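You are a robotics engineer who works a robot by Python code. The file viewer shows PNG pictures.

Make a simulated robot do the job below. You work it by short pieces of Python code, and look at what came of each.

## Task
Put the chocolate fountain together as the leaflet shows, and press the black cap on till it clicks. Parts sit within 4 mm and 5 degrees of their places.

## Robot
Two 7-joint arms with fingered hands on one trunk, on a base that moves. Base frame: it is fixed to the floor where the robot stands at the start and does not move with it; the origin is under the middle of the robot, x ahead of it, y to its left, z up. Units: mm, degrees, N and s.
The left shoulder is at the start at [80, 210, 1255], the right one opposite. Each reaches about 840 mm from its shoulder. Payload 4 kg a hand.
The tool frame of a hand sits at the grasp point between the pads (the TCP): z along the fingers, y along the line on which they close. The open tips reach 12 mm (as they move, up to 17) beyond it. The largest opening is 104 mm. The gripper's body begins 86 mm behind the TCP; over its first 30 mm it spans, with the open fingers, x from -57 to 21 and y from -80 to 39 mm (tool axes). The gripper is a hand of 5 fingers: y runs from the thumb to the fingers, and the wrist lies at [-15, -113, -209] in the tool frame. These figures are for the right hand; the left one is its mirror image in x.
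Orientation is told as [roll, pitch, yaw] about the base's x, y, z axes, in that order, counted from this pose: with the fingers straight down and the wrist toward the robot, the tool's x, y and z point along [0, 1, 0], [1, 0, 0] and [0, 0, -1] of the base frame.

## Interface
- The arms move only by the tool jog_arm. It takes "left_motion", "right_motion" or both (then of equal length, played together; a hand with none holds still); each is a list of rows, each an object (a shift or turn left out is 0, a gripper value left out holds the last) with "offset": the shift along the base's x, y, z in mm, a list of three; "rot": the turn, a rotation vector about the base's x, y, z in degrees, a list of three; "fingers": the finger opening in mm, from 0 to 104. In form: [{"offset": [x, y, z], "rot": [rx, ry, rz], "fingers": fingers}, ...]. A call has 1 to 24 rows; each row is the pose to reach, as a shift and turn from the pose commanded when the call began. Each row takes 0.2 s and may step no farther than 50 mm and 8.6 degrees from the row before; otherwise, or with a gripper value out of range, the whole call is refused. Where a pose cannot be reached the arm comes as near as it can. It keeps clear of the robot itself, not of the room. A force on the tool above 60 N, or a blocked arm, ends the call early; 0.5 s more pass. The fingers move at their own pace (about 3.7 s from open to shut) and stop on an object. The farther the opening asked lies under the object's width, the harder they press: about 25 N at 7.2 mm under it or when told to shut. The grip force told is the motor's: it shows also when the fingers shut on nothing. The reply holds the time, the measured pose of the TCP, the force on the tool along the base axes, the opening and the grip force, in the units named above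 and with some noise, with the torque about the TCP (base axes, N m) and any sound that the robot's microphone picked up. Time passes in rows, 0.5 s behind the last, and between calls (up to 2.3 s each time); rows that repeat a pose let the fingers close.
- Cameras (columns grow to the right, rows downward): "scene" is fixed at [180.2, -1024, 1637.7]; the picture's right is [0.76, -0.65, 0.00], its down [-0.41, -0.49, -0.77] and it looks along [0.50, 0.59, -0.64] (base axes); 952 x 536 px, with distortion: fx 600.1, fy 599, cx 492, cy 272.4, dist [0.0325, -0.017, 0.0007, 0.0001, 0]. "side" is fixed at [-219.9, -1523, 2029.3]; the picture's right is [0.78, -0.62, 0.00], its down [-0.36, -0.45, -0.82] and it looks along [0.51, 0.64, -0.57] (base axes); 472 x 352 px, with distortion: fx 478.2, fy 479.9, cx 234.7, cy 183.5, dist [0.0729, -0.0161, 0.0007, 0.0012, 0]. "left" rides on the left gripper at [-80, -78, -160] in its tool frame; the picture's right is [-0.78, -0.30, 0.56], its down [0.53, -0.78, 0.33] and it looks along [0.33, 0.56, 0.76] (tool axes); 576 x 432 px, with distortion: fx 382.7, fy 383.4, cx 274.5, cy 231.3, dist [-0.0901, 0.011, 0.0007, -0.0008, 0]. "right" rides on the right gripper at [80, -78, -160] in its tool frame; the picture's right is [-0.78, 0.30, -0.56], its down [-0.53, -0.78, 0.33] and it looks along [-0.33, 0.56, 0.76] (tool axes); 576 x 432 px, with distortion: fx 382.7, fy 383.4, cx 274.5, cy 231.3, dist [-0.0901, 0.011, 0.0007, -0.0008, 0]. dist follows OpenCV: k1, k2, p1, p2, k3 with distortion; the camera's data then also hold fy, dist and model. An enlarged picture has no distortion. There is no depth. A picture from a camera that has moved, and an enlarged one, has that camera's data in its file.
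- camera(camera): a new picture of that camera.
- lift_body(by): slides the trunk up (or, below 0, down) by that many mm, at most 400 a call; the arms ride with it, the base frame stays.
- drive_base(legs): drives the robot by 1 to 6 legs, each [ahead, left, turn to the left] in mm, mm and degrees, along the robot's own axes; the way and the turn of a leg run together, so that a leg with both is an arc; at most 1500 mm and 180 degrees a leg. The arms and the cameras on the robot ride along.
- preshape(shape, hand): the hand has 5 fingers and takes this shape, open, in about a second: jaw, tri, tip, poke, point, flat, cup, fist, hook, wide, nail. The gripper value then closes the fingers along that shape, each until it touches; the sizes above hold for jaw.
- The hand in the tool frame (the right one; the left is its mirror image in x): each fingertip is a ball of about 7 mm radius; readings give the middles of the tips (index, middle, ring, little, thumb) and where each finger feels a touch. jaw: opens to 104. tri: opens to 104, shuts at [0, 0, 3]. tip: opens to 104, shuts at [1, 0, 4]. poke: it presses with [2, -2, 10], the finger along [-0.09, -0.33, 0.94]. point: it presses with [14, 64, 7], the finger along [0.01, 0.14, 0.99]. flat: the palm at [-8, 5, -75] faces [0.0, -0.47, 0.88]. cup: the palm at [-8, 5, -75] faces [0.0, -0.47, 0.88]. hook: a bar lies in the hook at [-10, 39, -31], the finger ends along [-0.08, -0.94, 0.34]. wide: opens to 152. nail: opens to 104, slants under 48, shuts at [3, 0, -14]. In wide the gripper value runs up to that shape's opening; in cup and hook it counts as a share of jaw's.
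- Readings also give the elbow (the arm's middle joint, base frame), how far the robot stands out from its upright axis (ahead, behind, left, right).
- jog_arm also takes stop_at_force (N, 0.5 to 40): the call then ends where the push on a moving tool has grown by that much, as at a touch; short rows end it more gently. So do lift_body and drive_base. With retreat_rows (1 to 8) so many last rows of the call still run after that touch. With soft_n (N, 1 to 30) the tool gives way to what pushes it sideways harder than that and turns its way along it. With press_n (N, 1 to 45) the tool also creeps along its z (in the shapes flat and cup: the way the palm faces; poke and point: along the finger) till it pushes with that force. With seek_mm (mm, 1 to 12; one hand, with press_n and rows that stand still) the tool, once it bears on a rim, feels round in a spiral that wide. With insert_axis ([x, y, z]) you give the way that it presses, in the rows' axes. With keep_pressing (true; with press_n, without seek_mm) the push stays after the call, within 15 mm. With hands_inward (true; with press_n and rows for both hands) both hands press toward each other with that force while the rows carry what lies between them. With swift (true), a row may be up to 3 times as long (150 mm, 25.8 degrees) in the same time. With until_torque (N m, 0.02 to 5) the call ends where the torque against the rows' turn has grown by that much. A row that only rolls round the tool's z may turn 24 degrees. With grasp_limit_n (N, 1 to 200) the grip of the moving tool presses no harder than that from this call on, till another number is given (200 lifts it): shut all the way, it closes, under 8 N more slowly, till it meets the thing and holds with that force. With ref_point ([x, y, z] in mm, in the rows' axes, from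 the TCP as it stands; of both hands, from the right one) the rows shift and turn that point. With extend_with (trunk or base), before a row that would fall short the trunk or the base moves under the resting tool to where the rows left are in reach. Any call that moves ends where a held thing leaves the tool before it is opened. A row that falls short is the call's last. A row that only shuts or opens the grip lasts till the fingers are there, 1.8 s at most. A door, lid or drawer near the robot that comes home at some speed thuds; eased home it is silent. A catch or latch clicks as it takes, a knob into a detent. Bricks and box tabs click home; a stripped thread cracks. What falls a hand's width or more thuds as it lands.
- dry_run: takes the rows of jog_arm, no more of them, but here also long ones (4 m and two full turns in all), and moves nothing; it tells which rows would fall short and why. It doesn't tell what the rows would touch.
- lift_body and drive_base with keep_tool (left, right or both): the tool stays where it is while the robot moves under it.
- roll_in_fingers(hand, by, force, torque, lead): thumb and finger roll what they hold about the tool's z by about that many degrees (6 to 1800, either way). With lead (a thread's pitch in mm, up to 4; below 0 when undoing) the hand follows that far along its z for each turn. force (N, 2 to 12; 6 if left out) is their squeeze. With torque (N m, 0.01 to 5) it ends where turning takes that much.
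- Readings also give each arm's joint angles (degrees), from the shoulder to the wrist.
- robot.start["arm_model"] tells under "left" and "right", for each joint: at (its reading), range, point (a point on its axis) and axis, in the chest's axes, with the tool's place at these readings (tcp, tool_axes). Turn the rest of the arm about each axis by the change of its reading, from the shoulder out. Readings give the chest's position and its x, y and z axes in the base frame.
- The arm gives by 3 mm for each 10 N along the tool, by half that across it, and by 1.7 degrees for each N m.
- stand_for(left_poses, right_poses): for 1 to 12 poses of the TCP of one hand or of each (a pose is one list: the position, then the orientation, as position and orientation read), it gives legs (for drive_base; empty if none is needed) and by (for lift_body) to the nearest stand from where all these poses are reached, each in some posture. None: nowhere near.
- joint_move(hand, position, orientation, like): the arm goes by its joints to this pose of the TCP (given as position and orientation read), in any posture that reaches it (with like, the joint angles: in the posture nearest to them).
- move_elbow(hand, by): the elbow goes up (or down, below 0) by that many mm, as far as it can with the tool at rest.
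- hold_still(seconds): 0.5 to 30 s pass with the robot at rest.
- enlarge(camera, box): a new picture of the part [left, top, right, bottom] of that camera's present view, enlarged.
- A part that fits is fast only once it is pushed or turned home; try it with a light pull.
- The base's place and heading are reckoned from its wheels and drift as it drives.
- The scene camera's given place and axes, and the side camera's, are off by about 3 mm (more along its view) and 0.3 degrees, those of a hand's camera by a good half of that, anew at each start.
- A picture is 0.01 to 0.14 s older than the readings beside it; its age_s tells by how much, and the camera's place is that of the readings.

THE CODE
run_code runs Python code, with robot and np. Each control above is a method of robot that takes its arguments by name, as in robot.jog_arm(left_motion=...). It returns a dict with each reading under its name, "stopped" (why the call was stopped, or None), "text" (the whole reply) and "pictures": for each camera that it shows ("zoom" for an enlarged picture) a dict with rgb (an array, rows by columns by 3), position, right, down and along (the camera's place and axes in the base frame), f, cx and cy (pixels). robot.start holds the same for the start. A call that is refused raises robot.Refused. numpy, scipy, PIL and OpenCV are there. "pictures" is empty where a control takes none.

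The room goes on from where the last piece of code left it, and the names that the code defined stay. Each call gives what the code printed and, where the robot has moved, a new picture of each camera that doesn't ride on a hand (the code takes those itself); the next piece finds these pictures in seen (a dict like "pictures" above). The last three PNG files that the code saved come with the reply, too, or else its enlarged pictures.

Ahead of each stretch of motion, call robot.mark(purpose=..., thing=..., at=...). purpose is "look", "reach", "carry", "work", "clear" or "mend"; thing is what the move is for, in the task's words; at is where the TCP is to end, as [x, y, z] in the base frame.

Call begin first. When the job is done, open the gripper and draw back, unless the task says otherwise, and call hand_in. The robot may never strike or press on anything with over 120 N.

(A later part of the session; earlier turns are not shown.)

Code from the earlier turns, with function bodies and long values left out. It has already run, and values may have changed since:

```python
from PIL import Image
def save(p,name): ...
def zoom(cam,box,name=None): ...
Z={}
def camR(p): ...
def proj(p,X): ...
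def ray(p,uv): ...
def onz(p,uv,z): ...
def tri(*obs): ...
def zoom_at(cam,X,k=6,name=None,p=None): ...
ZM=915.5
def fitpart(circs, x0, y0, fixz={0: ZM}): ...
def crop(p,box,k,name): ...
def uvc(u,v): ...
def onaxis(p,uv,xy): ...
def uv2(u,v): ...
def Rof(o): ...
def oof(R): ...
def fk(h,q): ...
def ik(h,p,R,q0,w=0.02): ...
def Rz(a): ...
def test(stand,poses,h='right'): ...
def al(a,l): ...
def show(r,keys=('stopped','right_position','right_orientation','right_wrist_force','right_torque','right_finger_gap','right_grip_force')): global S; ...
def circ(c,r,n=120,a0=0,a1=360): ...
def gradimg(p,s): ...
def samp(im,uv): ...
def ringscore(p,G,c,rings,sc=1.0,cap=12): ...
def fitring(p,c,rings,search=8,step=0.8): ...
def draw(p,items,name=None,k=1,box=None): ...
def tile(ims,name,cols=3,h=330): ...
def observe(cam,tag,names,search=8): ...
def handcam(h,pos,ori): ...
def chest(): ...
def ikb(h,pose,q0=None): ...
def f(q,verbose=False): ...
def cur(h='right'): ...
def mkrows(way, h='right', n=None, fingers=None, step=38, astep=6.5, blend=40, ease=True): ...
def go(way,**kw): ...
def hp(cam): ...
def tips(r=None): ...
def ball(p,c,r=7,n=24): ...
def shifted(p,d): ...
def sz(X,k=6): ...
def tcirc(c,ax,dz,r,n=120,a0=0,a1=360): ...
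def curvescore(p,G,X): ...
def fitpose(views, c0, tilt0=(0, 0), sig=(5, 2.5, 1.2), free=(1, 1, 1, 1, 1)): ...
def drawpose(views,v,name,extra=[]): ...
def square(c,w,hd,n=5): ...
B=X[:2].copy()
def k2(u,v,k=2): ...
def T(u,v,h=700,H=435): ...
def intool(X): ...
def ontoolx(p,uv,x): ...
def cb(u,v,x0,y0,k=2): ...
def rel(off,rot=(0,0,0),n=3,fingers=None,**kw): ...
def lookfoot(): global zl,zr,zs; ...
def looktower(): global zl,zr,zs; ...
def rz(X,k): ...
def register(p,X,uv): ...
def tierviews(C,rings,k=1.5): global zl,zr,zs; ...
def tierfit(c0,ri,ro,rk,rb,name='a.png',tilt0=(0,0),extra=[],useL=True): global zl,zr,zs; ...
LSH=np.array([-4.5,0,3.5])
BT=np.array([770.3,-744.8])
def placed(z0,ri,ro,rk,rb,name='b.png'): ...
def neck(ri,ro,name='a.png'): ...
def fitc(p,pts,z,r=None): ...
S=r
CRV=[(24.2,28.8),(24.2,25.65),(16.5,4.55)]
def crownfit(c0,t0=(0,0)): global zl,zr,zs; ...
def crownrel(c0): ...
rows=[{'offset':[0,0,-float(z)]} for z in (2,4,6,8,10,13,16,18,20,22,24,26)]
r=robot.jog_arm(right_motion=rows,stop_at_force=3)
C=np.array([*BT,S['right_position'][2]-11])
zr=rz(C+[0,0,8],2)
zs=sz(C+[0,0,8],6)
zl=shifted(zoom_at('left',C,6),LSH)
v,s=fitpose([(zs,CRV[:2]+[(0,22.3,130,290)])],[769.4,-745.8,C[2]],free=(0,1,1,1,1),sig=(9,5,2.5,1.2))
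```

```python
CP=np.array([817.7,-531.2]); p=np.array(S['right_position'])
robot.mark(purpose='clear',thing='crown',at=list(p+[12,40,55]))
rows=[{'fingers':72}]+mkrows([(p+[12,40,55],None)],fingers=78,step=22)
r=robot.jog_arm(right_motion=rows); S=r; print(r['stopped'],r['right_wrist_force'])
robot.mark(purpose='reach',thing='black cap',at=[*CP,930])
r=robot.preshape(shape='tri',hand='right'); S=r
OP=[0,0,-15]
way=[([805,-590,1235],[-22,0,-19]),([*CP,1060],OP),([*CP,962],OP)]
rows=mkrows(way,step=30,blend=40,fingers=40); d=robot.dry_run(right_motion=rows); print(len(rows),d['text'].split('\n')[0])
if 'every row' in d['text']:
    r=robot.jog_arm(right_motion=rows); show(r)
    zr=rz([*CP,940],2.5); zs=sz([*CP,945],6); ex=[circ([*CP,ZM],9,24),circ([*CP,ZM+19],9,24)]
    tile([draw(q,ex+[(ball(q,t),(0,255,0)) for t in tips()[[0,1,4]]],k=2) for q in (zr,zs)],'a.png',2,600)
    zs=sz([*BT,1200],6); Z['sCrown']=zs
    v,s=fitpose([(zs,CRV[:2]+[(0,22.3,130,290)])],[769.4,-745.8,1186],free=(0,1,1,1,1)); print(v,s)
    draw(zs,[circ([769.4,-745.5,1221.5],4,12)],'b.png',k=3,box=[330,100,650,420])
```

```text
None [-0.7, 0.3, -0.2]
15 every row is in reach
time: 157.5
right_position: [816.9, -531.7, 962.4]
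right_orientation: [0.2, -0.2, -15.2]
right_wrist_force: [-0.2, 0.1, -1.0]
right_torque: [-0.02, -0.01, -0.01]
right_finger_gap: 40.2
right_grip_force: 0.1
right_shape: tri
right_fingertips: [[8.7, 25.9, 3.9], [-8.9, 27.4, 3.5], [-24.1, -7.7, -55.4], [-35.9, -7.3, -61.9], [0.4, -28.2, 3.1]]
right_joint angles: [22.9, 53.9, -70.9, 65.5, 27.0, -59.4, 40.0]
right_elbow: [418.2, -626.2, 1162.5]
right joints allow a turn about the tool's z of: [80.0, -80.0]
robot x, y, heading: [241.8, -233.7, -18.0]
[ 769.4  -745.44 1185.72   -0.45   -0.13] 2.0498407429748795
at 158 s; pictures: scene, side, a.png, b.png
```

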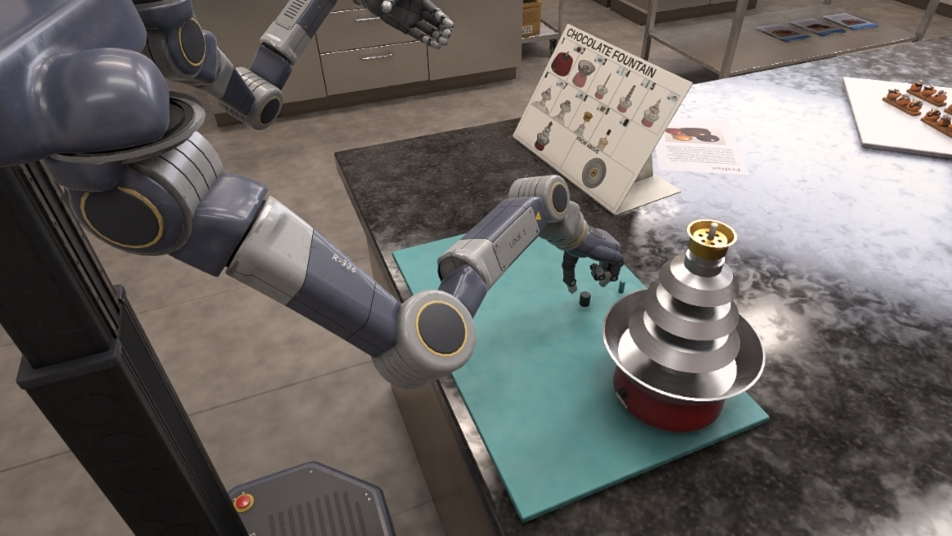

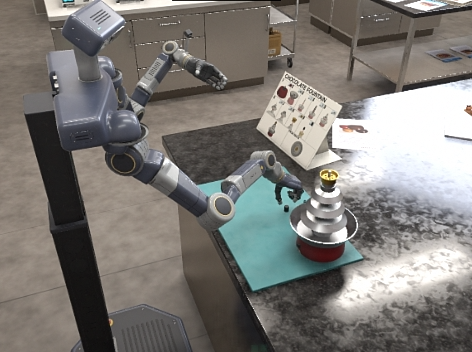

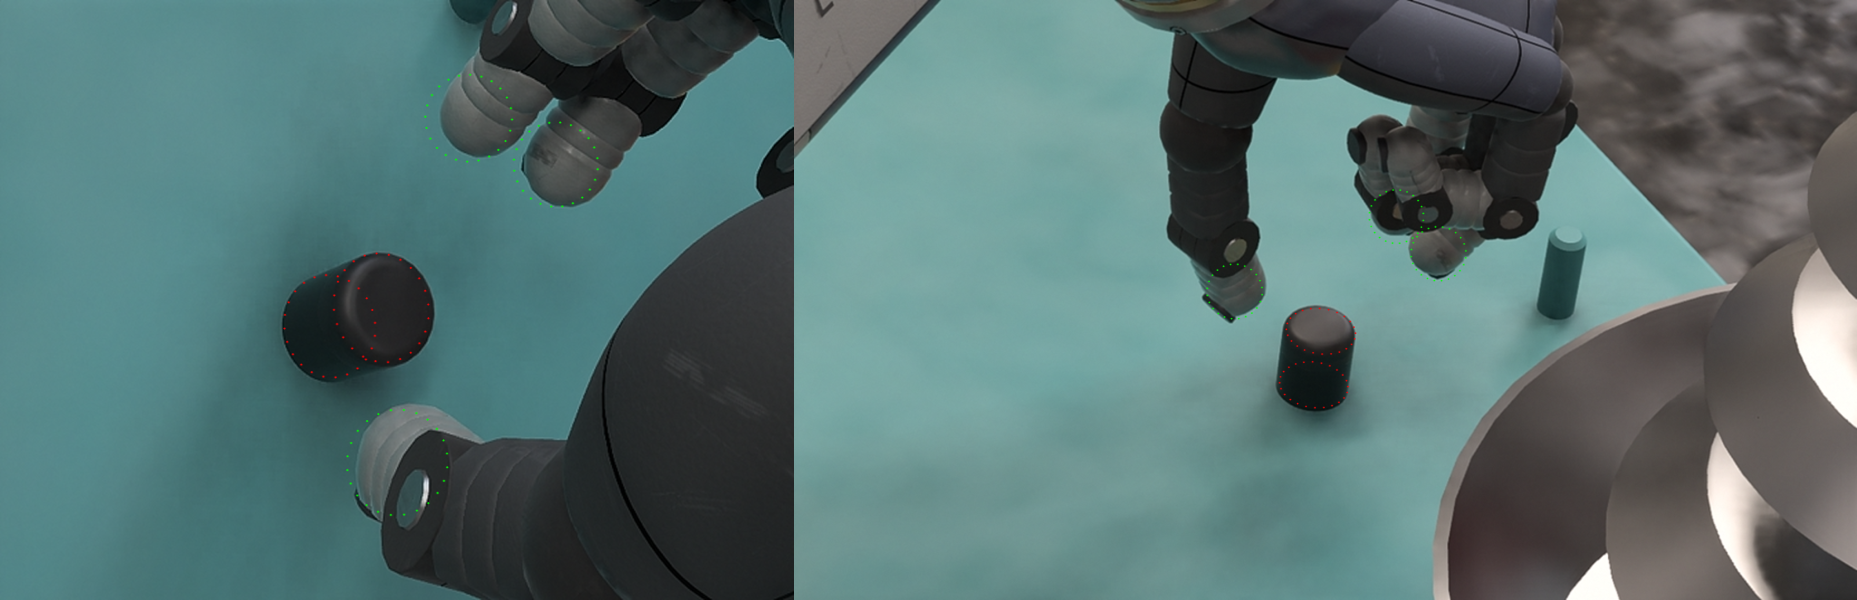

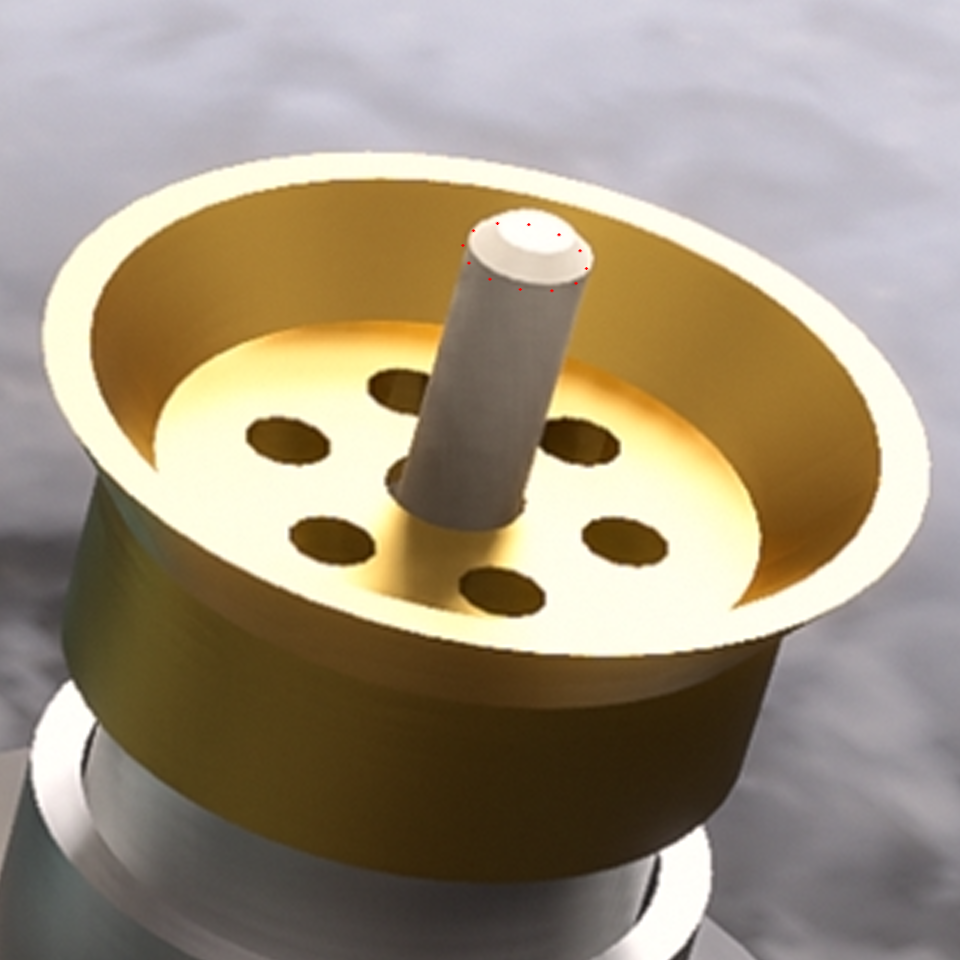

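```python
rows=mkrows([([815.9,-530.2,931],OP)],step=12,fingers=28)
rows+= [dict(rows[-1],fingers=24),dict(rows[-1],fingers=0)]
r=robot.jog_arm(right_motion=rows,grasp_limit_n=15); show(r); PICK=np.array(S['right_position'])
zr=rz([*CP,930],4); zs=sz([*CP,930],6); zl=shifted(zoom_at('left',[*CP,930],6),LSH)
tile([draw(zr,ex,k=2),draw(zs,ex,k=3,box=[330,130,650,400]),draw(zl,ex,k=3,box=[180,110,400,320])],'a.png',3,520)
```

```text
time: 160.3
right_position: [815.0, -529.1, 930.2]
right_orientation: [0.1, -0.1, -14.8]
right_wrist_force: [-0.3, -0.6, 0.5]
right_mean force: [0.05, -0.04, 0.19]
right_torque: [0.03, -0.01, 0.01]
right_finger_gap: 13.5
right_grip_force: 15.0
right_shape: tri
right_fingertips: [[9.3, 11.3, 3.9], [-9.9, 10.5, 2.5], [-25.6, -7.0, -61.0], [-36.4, -7.6, -67.7], [-1.0, -13.4, 2.4]]
right_touch: [[6.1, 8.7, 3.9], [-6.3, 6.7, 3.3], -, -, [0.4, -9.0, 2.1]]
right_joint angles: [22.0, 51.3, -71.3, 62.0, 25.2, -55.1, 39.7]
right_elbow: [415.3, -621.8, 1150.7]
right joints allow a turn about the tool's z of: [80.0, -80.0]
robot x, y, heading: [241.8, -233.7, -18.0]
at 160 s; pictures: scene, side, a.png
```

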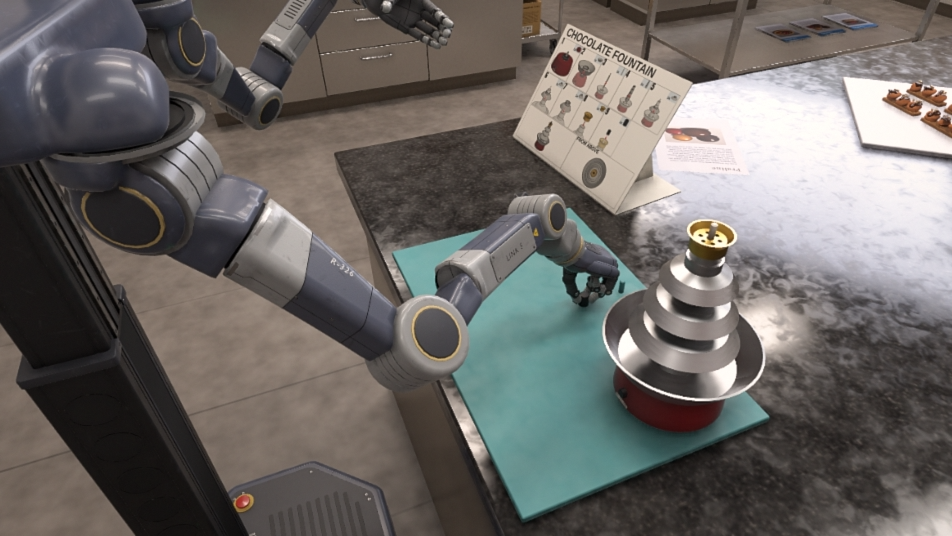

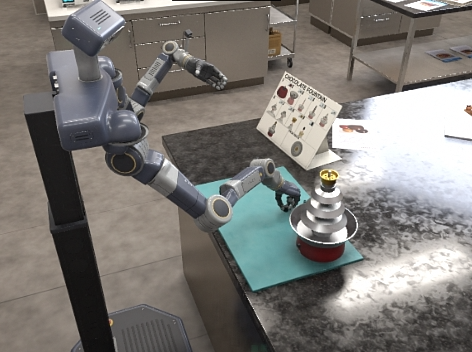

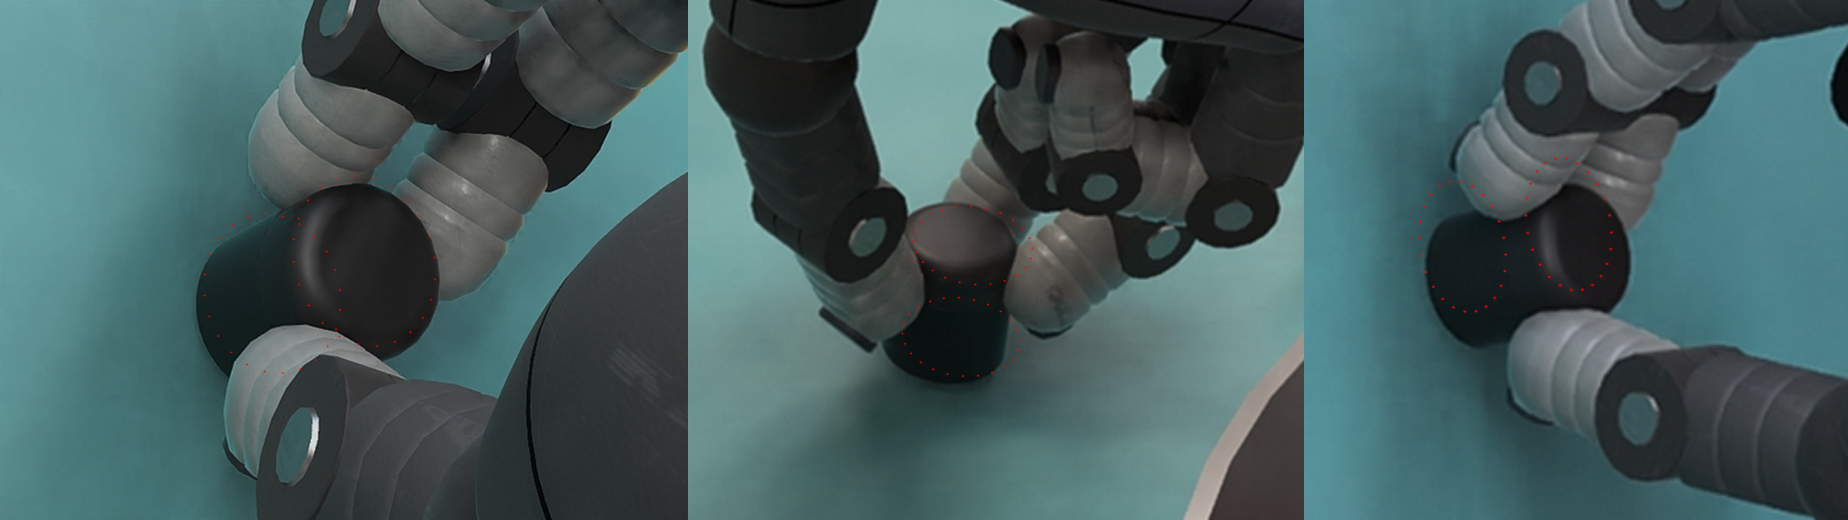

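```python
AT=np.array([769.9,-745.5]); t=AT-[0.3,-0.6]; p=np.array(S['right_position']); OP2=[0,0,-20]
robot.mark(purpose='carry',thing='black cap',at=[*t,1222])
way=[(p+[0,0,60],None),([790,-660,1256],OP2),([*t,1258],OP2),([*t,1245],OP2)]
r=go(way,step=26,blend=30)
def capviews(z=1228):
    global zr,zs,zl
    zr=rz([*AT,z],4); zs=sz([*AT,z],6); zl=shifted(zoom_at('left',[*AT,z],6),LSH)
    zb=S['right_position'][2]-14.7
    ex=[circ([*AT,zb],9,24),circ([*AT,zb+19],9,24),(circ([*AT,1221.5],4,12),(0,255,0))]
    draw(zs,ex,'a.png',k=3,box=[330,60,650,400]); draw(zl,ex,'b.png',k=5,box=[200,130,400,300]); draw(zr,ex,'c.png',k=2)
capviews()
```

```text
time: 164.6
right_position: [770.0, -747.1, 1245.4]
right_orientation: [-0.2, 0.3, -19.9]
right_wrist_force: [-0.2, 0.0, 0.0]
right_torque: [-0.01, -0.04, 0.01]
right_finger_gap: 12.3
right_grip_force: 15.1
right_shape: tri
right_fingertips: [[8.0, 11.9, 3.7], [-9.5, 11.0, 3.8], [-25.0, -3.7, -66.6], [-37.3, -4.0, -69.8], [0.8, -13.7, 2.1]]
right_touch: [[5.9, 8.0, 4.4], [-6.4, 7.2, 3.9], -, -, [0.8, -8.9, 2.3]]
right_joint angles: [38.7, 83.7, -49.8, 61.0, 53.2, -84.7, 12.0]
right_elbow: [402.3, -712.2, 1298.8]
right joints allow a turn about the tool's z of: [90.0, -60.0]
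robot x, y, heading: [241.8, -233.7, -18.0]
at 165 s; pictures: scene, side, a.png, b.png, c.png
```

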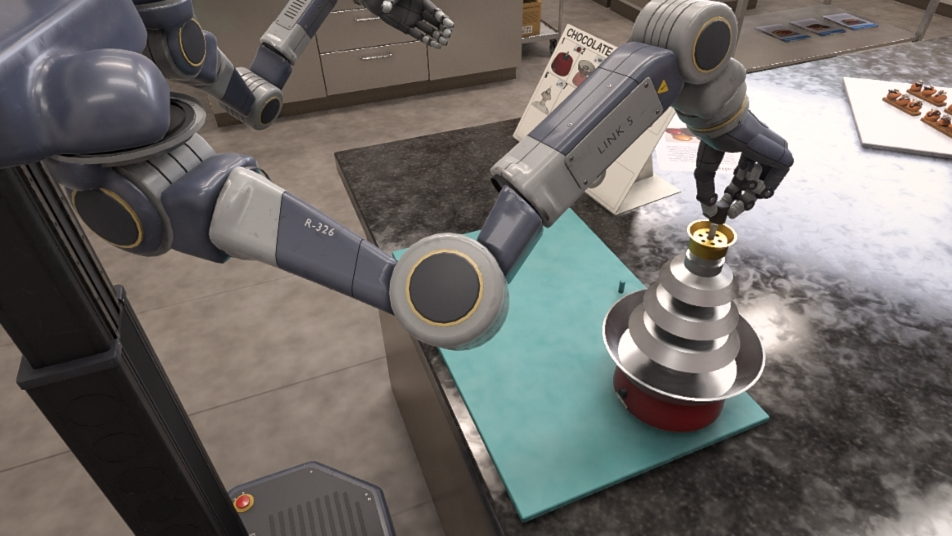

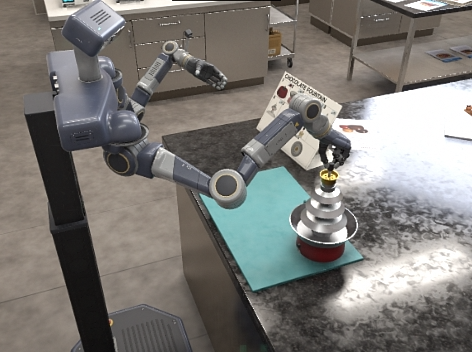

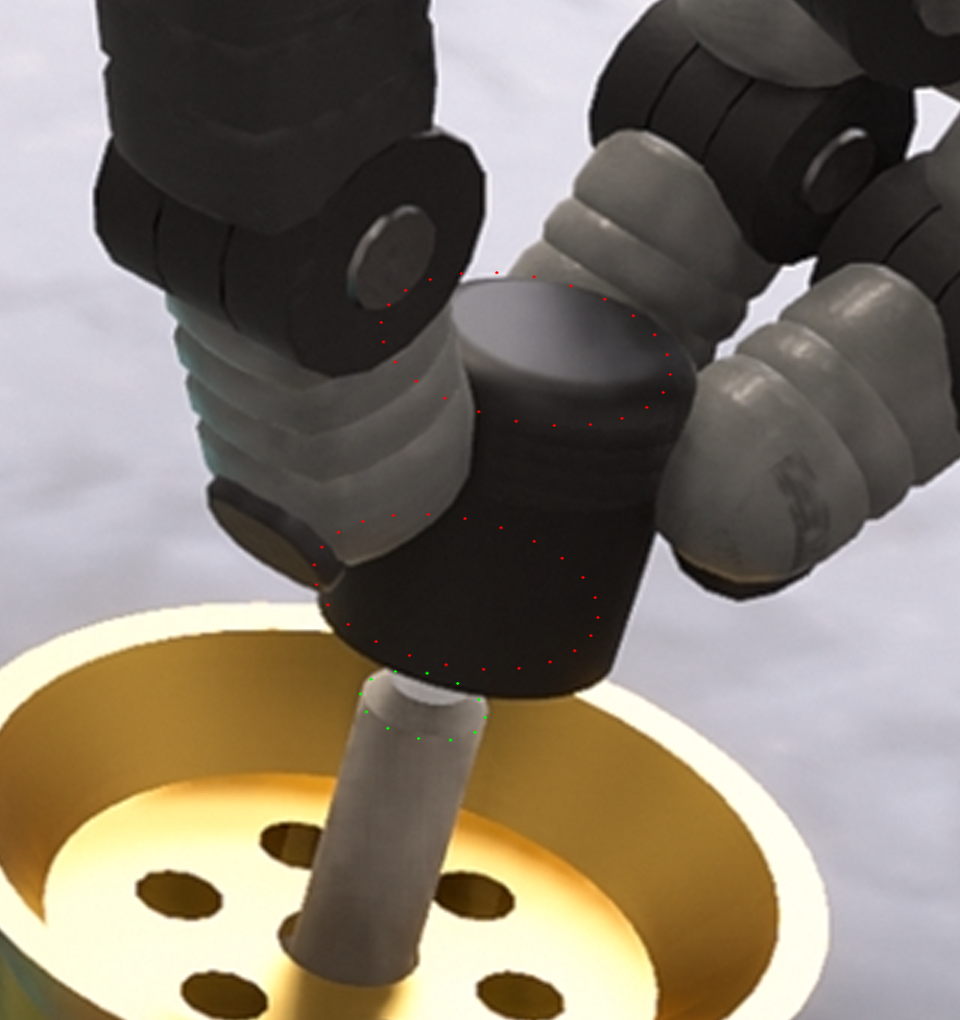

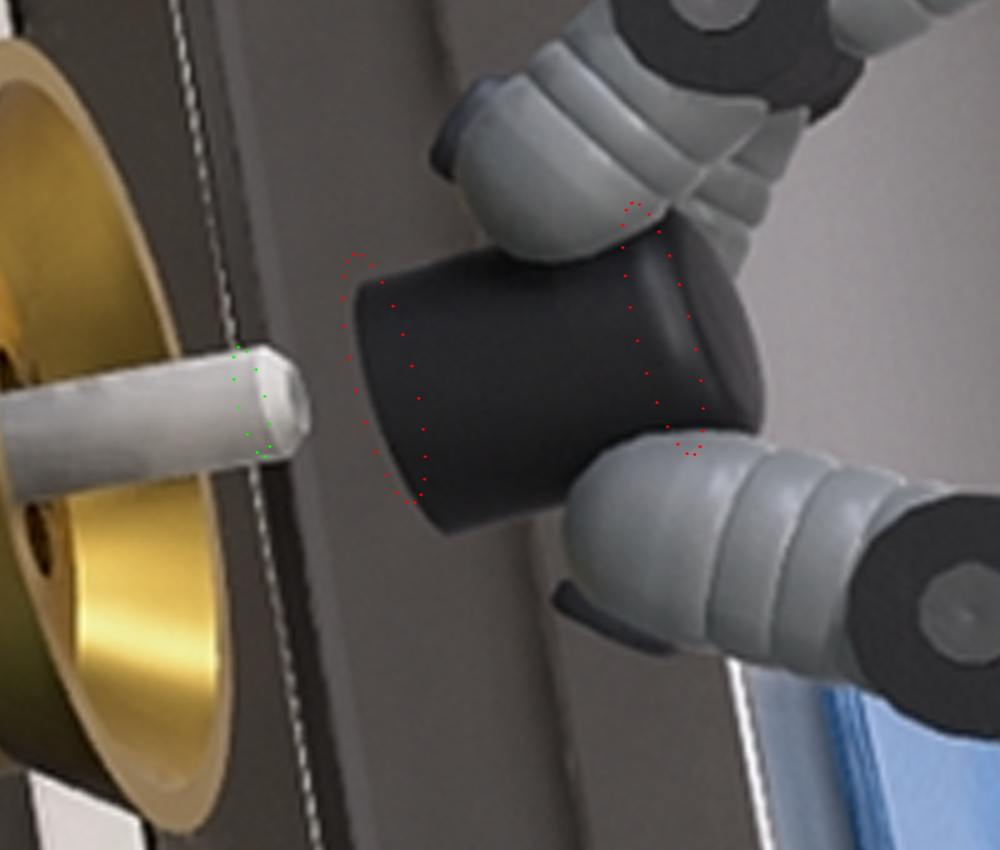

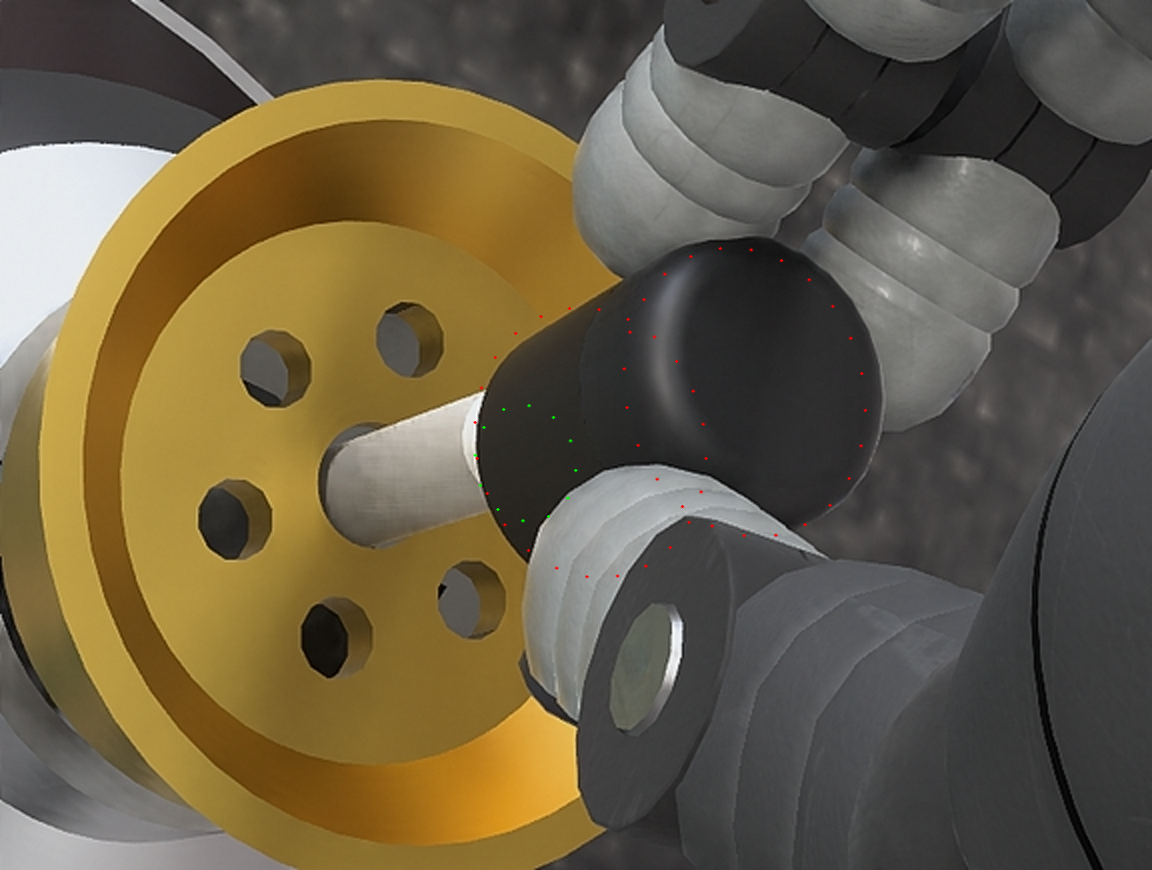

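```python
TIP=np.array([*AT,1221.5])
def capcalc(sT,sB,sTop,lT,lB,lTop):
    s_=lambda q:cb(*q,330,60,3); l_=lambda q:cb(*q,200,130,5)
    zs_=register(zs,TIP,s_(sT)); zl_=register(zl,TIP,l_(lT))
    b,e=tri((zs_,s_(sB)),(zl_,l_(lB))); t,e2=tri((zs_,s_(sTop)),(zl_,l_(lTop))); a=t-b
    print('bottom',b,e,'top',t,e2,'lean',np.degrees(a[:2]/a[2]),'len',np.linalg.norm(a)); 
    lean=np.degrees(a[:2]/a[2]); ex=[tcirc(b,np.radians(lean),0,9,30),tcirc(b,np.radians(lean),10,9,30),tcirc(b,np.radians(lean),19,9,30),tcirc(b,np.radians(lean),22,6.5,30)]
    tile([draw(zs_,ex,k=3,box=[400,130,600,330]),draw(zl_,ex,k=5,box=[240,150,370,260])],'a.png',2,600); return b,lean
b,lean=capcalc((425,702),(466,621),(555,332),(273,403),(404.5,408),(712,312))
```

```text
bottom [ 767.9 -747.5 1229.8] [0.2, 0.2] top [ 770.6 -746.8 1251.3] [0.2, 0.2] lean [7.2  1.87] len 21.68017527604425
at 165 s; pictures: a.png
```

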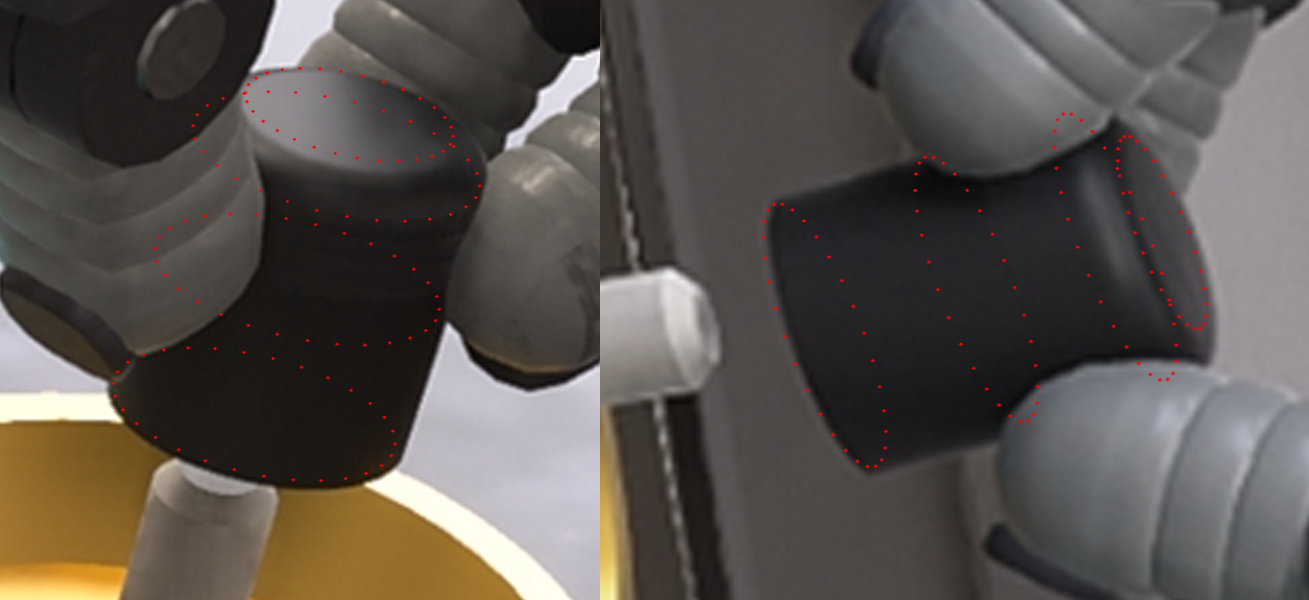

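```python
r=rel([0.4,1.5,-3],[0.6,-5.7,0],3); capviews()
```

```text
time: 165.7
right_position: [770.8, -744.8, 1242.7]
right_orientation: [2.3, -4.8, -20.1]
right_wrist_force: [0.3, -0.7, -0.4]
right_torque: [-0.02, 0.01, 0.0]
right_finger_gap: 12.0
right_grip_force: 15.1
right_shape: tri
right_fingertips: [[8.6, 10.8, 3.8], [-7.5, 11.9, 4.5], [-25.0, -3.7, -66.6], [-37.3, -4.0, -69.8], [-0.4, -15.5, 2.2]]
right_touch: [[6.3, 7.1, 4.7], [-6.3, 7.4, 3.9], -, -, [0.3, -9.9, 3.3]]
right_joint angles: [41.7, 79.5, -48.4, 67.2, 52.1, -80.7, 13.9]
right_elbow: [388.2, -715.9, 1275.6]
right joints allow a turn about the tool's z of: [100.0, -70.0]
robot x, y, heading: [241.8, -233.7, -18.0]
at 166 s; pictures: scene, side, a.png, b.png, c.png
```

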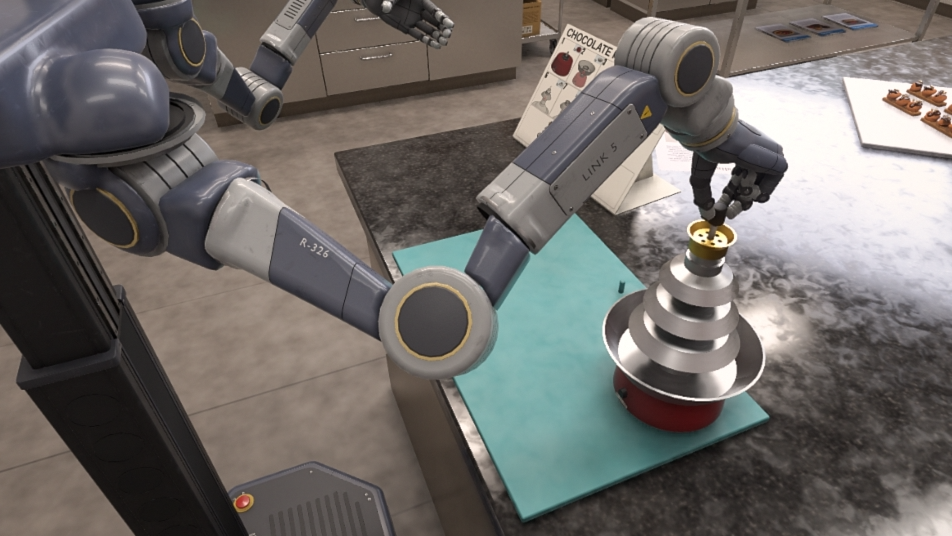

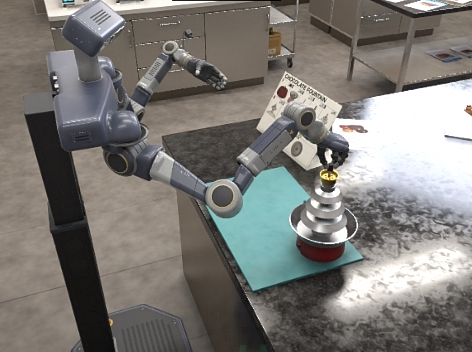

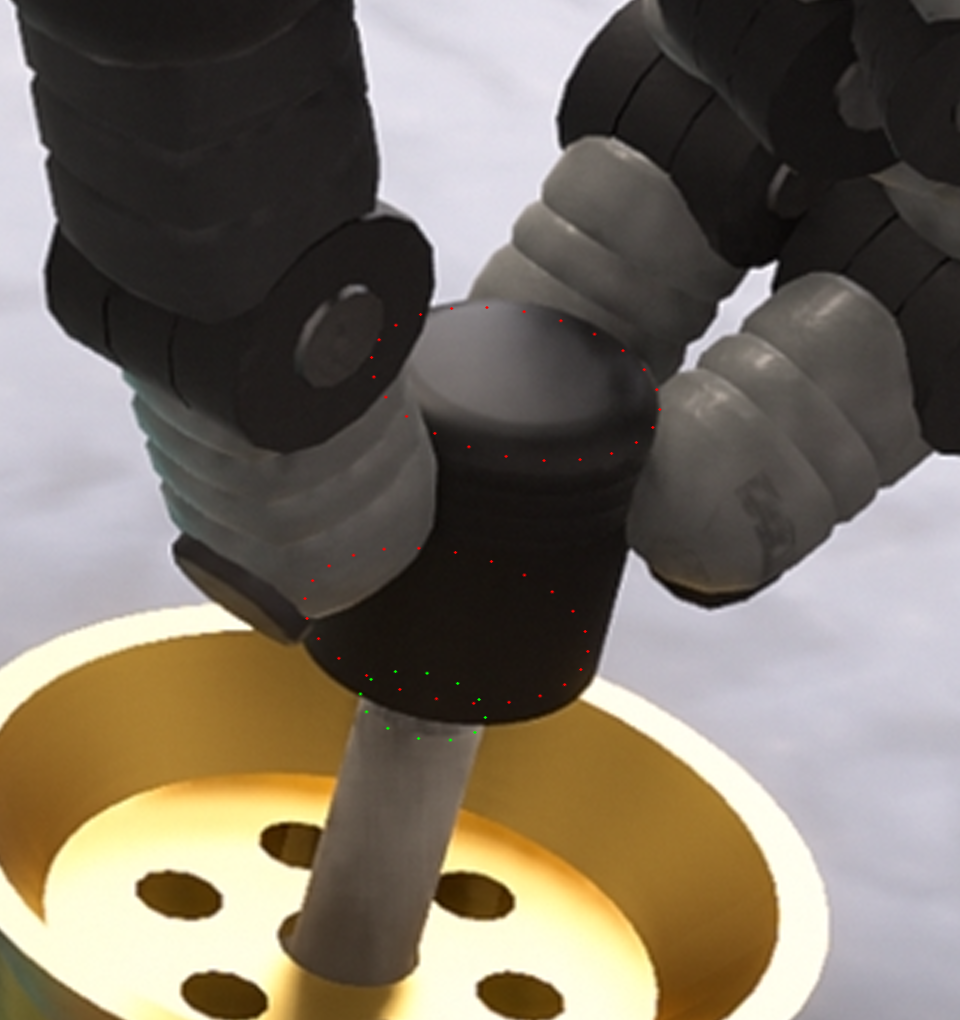

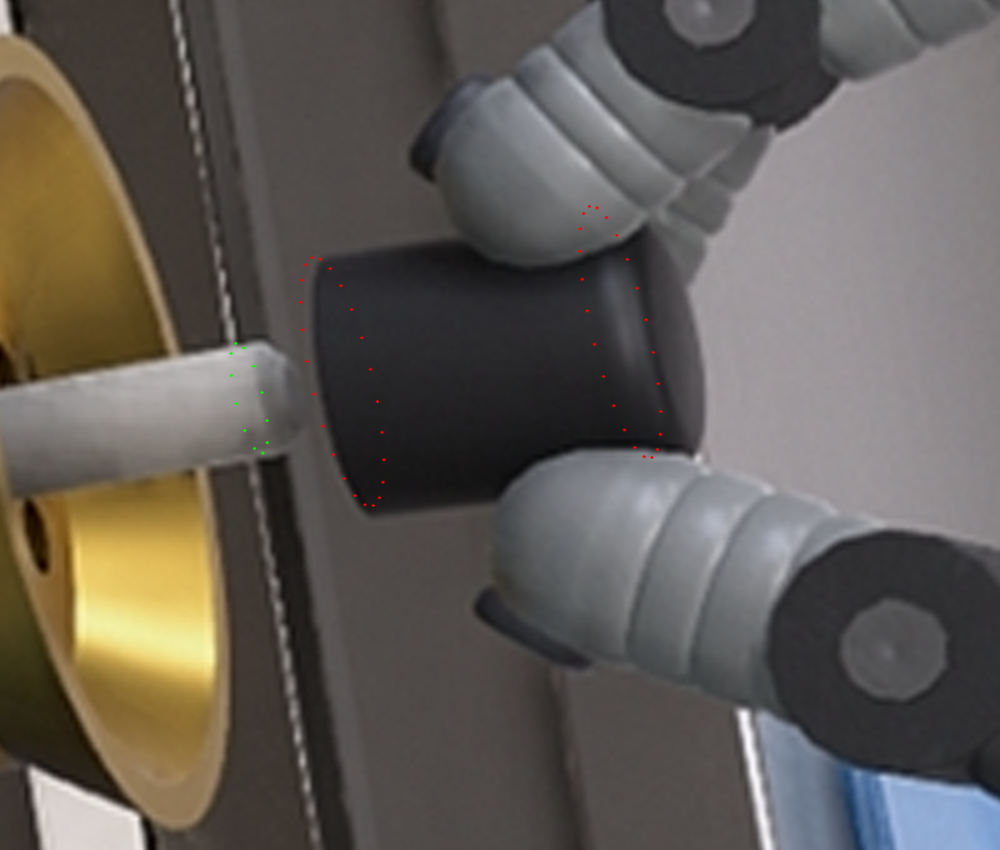

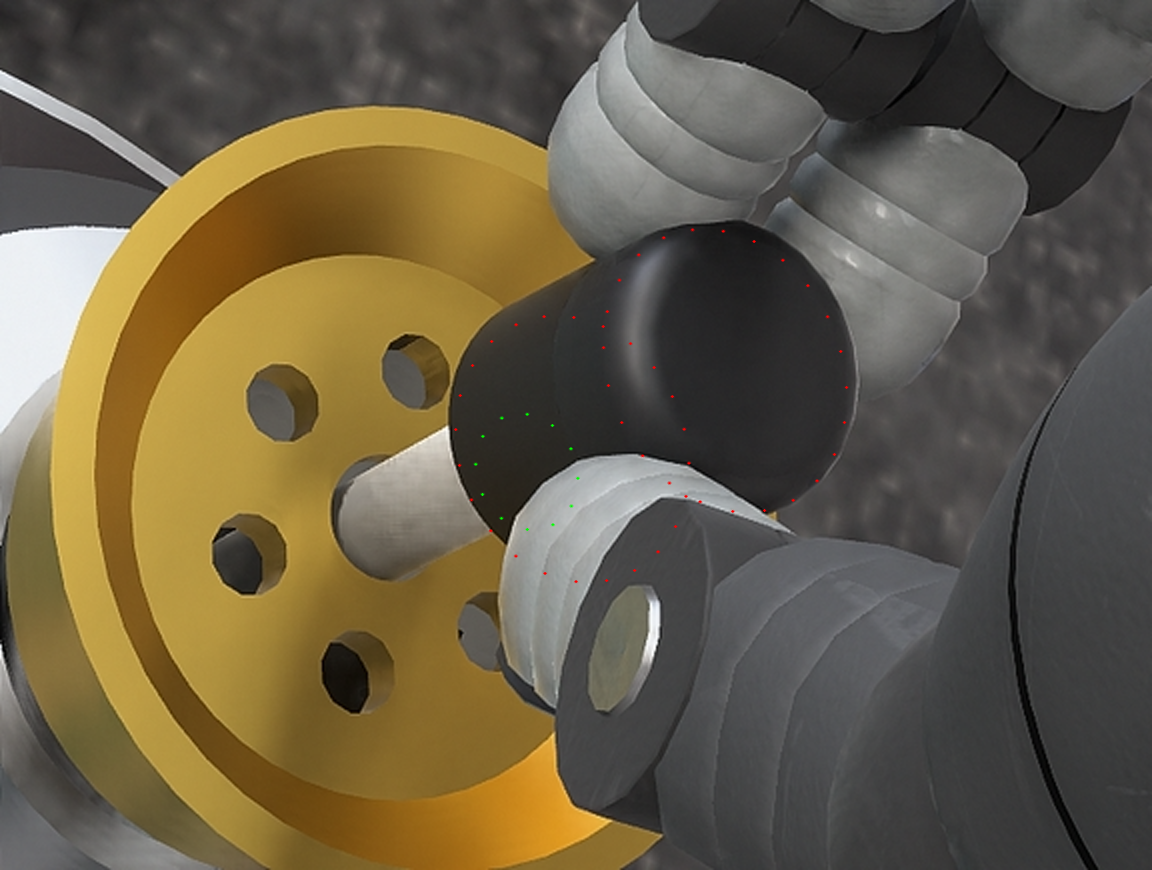

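```python
robot.mark(purpose='work',thing='black cap',at=[770.8,-744.8,1220])
rows=[{'offset':[0,0,-float(z)]} for z in np.arange(2,29,2)]
r=robot.jog_arm(right_motion=rows,stop_at_force=7); show(r); capviews(1218)
```

```text
time: 168.7
right_position: [771.3, -746.8, 1225.0]
right_orientation: [2.4, -4.7, -20.1]
right_wrist_force: [-0.3, -0.8, 0.8]
right_torque: [0.04, 0.02, 0.01]
right_finger_gap: 12.3
right_grip_force: 15.2
right_shape: tri
right_fingertips: [[8.6, 10.8, 3.8], [-7.5, 11.9, 4.5], [-25.0, -3.7, -66.6], [-37.3, -4.0, -69.8], [0.8, -14.2, 2.1]]
right_touch: [[6.7, 7.6, 4.4], [-6.5, 7.0, 4.1], -, -, [-0.4, -8.8, 3.5]]
right_joint angles: [41.9, 77.2, -48.8, 67.8, 50.9, -79.5, 13.6]
right_elbow: [380.9, -715.1, 1263.3]
right joints allow a turn about the tool's z of: [110.0, -70.0]
robot x, y, heading: [241.8, -233.7, -18.0]
heard: snap
stopped in row 13 (right hand): the force on the tool changed by as much as was asked; the commanded pose now lies on the row's line, as far along as the tool got
at 169 s; pictures: scene, side, a.png, b.png, c.png
```

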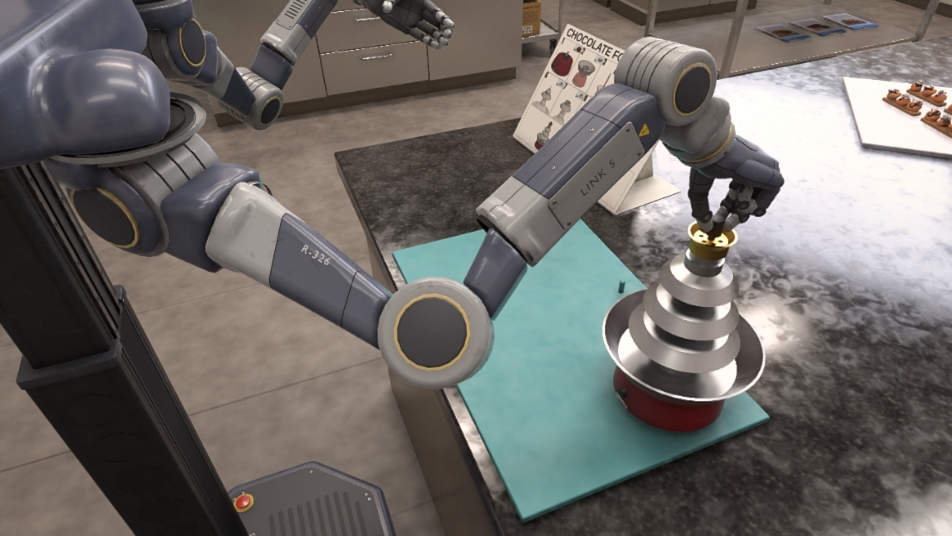

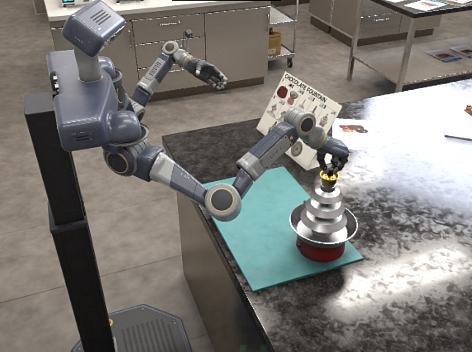

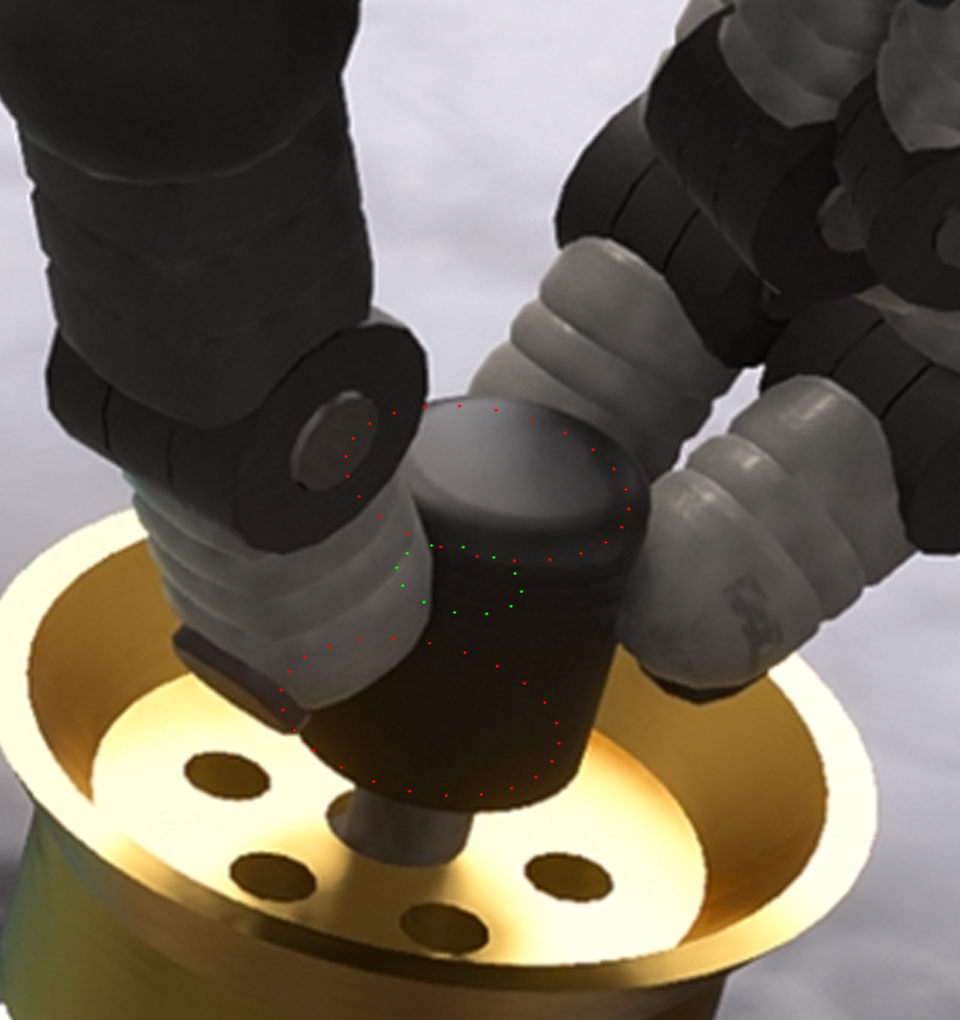

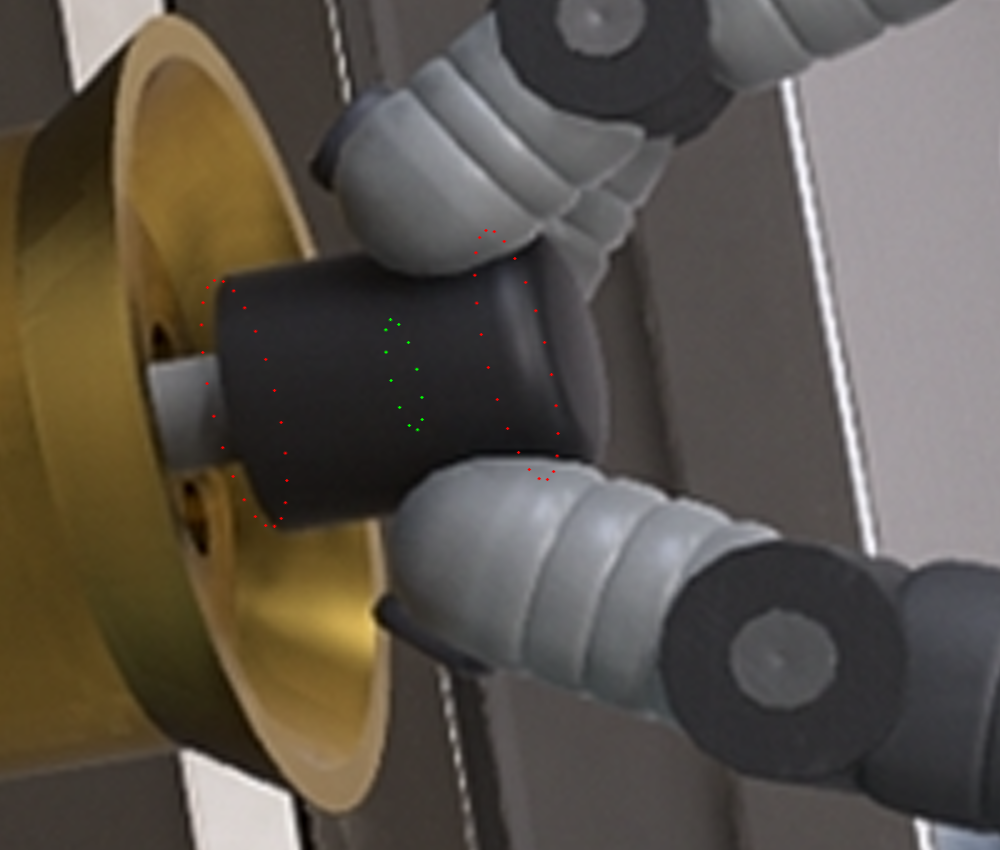

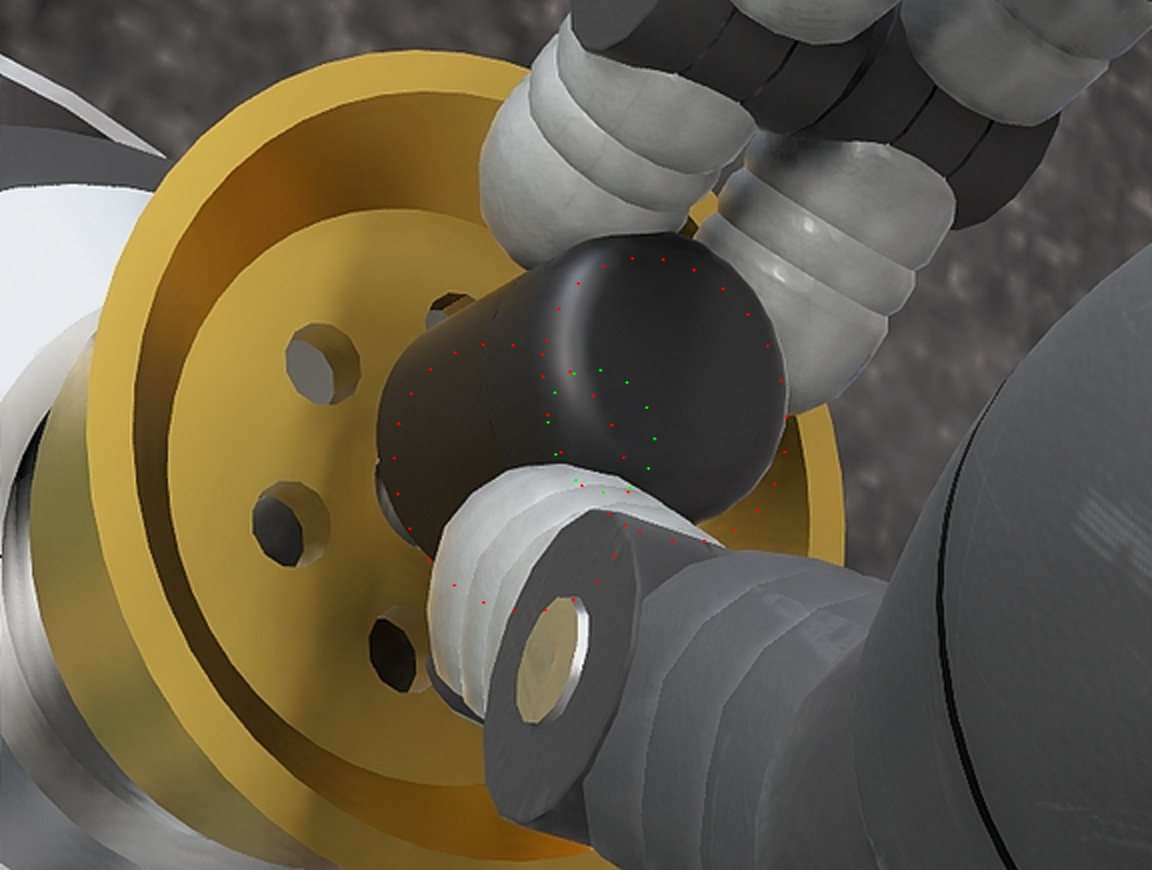

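```python
rows=[{'offset':[-0.3,0.5,-z]} for z in (1.5,3,4,4,4,4)]
r=robot.jog_arm(right_motion=rows,stop_at_force=18); show(r); capviews(1218)
```

```text
time: 170.3
right_position: [770.8, -744.4, 1224.6]
right_orientation: [2.5, -4.9, -20.1]
right_wrist_force: [-0.3, -0.4, 6.5]
right_mean force: [0.02, -0.21, 6.22]
right_torque: [0.0, 0.01, 0.0]
right_finger_gap: 12.3
right_grip_force: 15.3
right_shape: tri
right_fingertips: [[8.6, 10.8, 3.8], [-7.5, 11.9, 4.5], [-25.0, -3.7, -66.6], [-37.3, -4.0, -69.8], [0.8, -14.2, 2.1]]
right_touch: [[5.5, 7.9, 3.9], [-6.0, 7.8, 3.6], -, -, [0.4, -8.2, 2.8]]
right_joint angles: [42.1, 76.8, -48.9, 68.3, 50.6, -79.2, 13.8]
right_elbow: [382.6, -714.8, 1261.4]
right joints allow a turn about the tool's z of: [110.0, -70.0]
robot x, y, heading: [241.8, -233.7, -18.0]
at 170 s; pictures: scene, side, a.png, b.png, c.png
```

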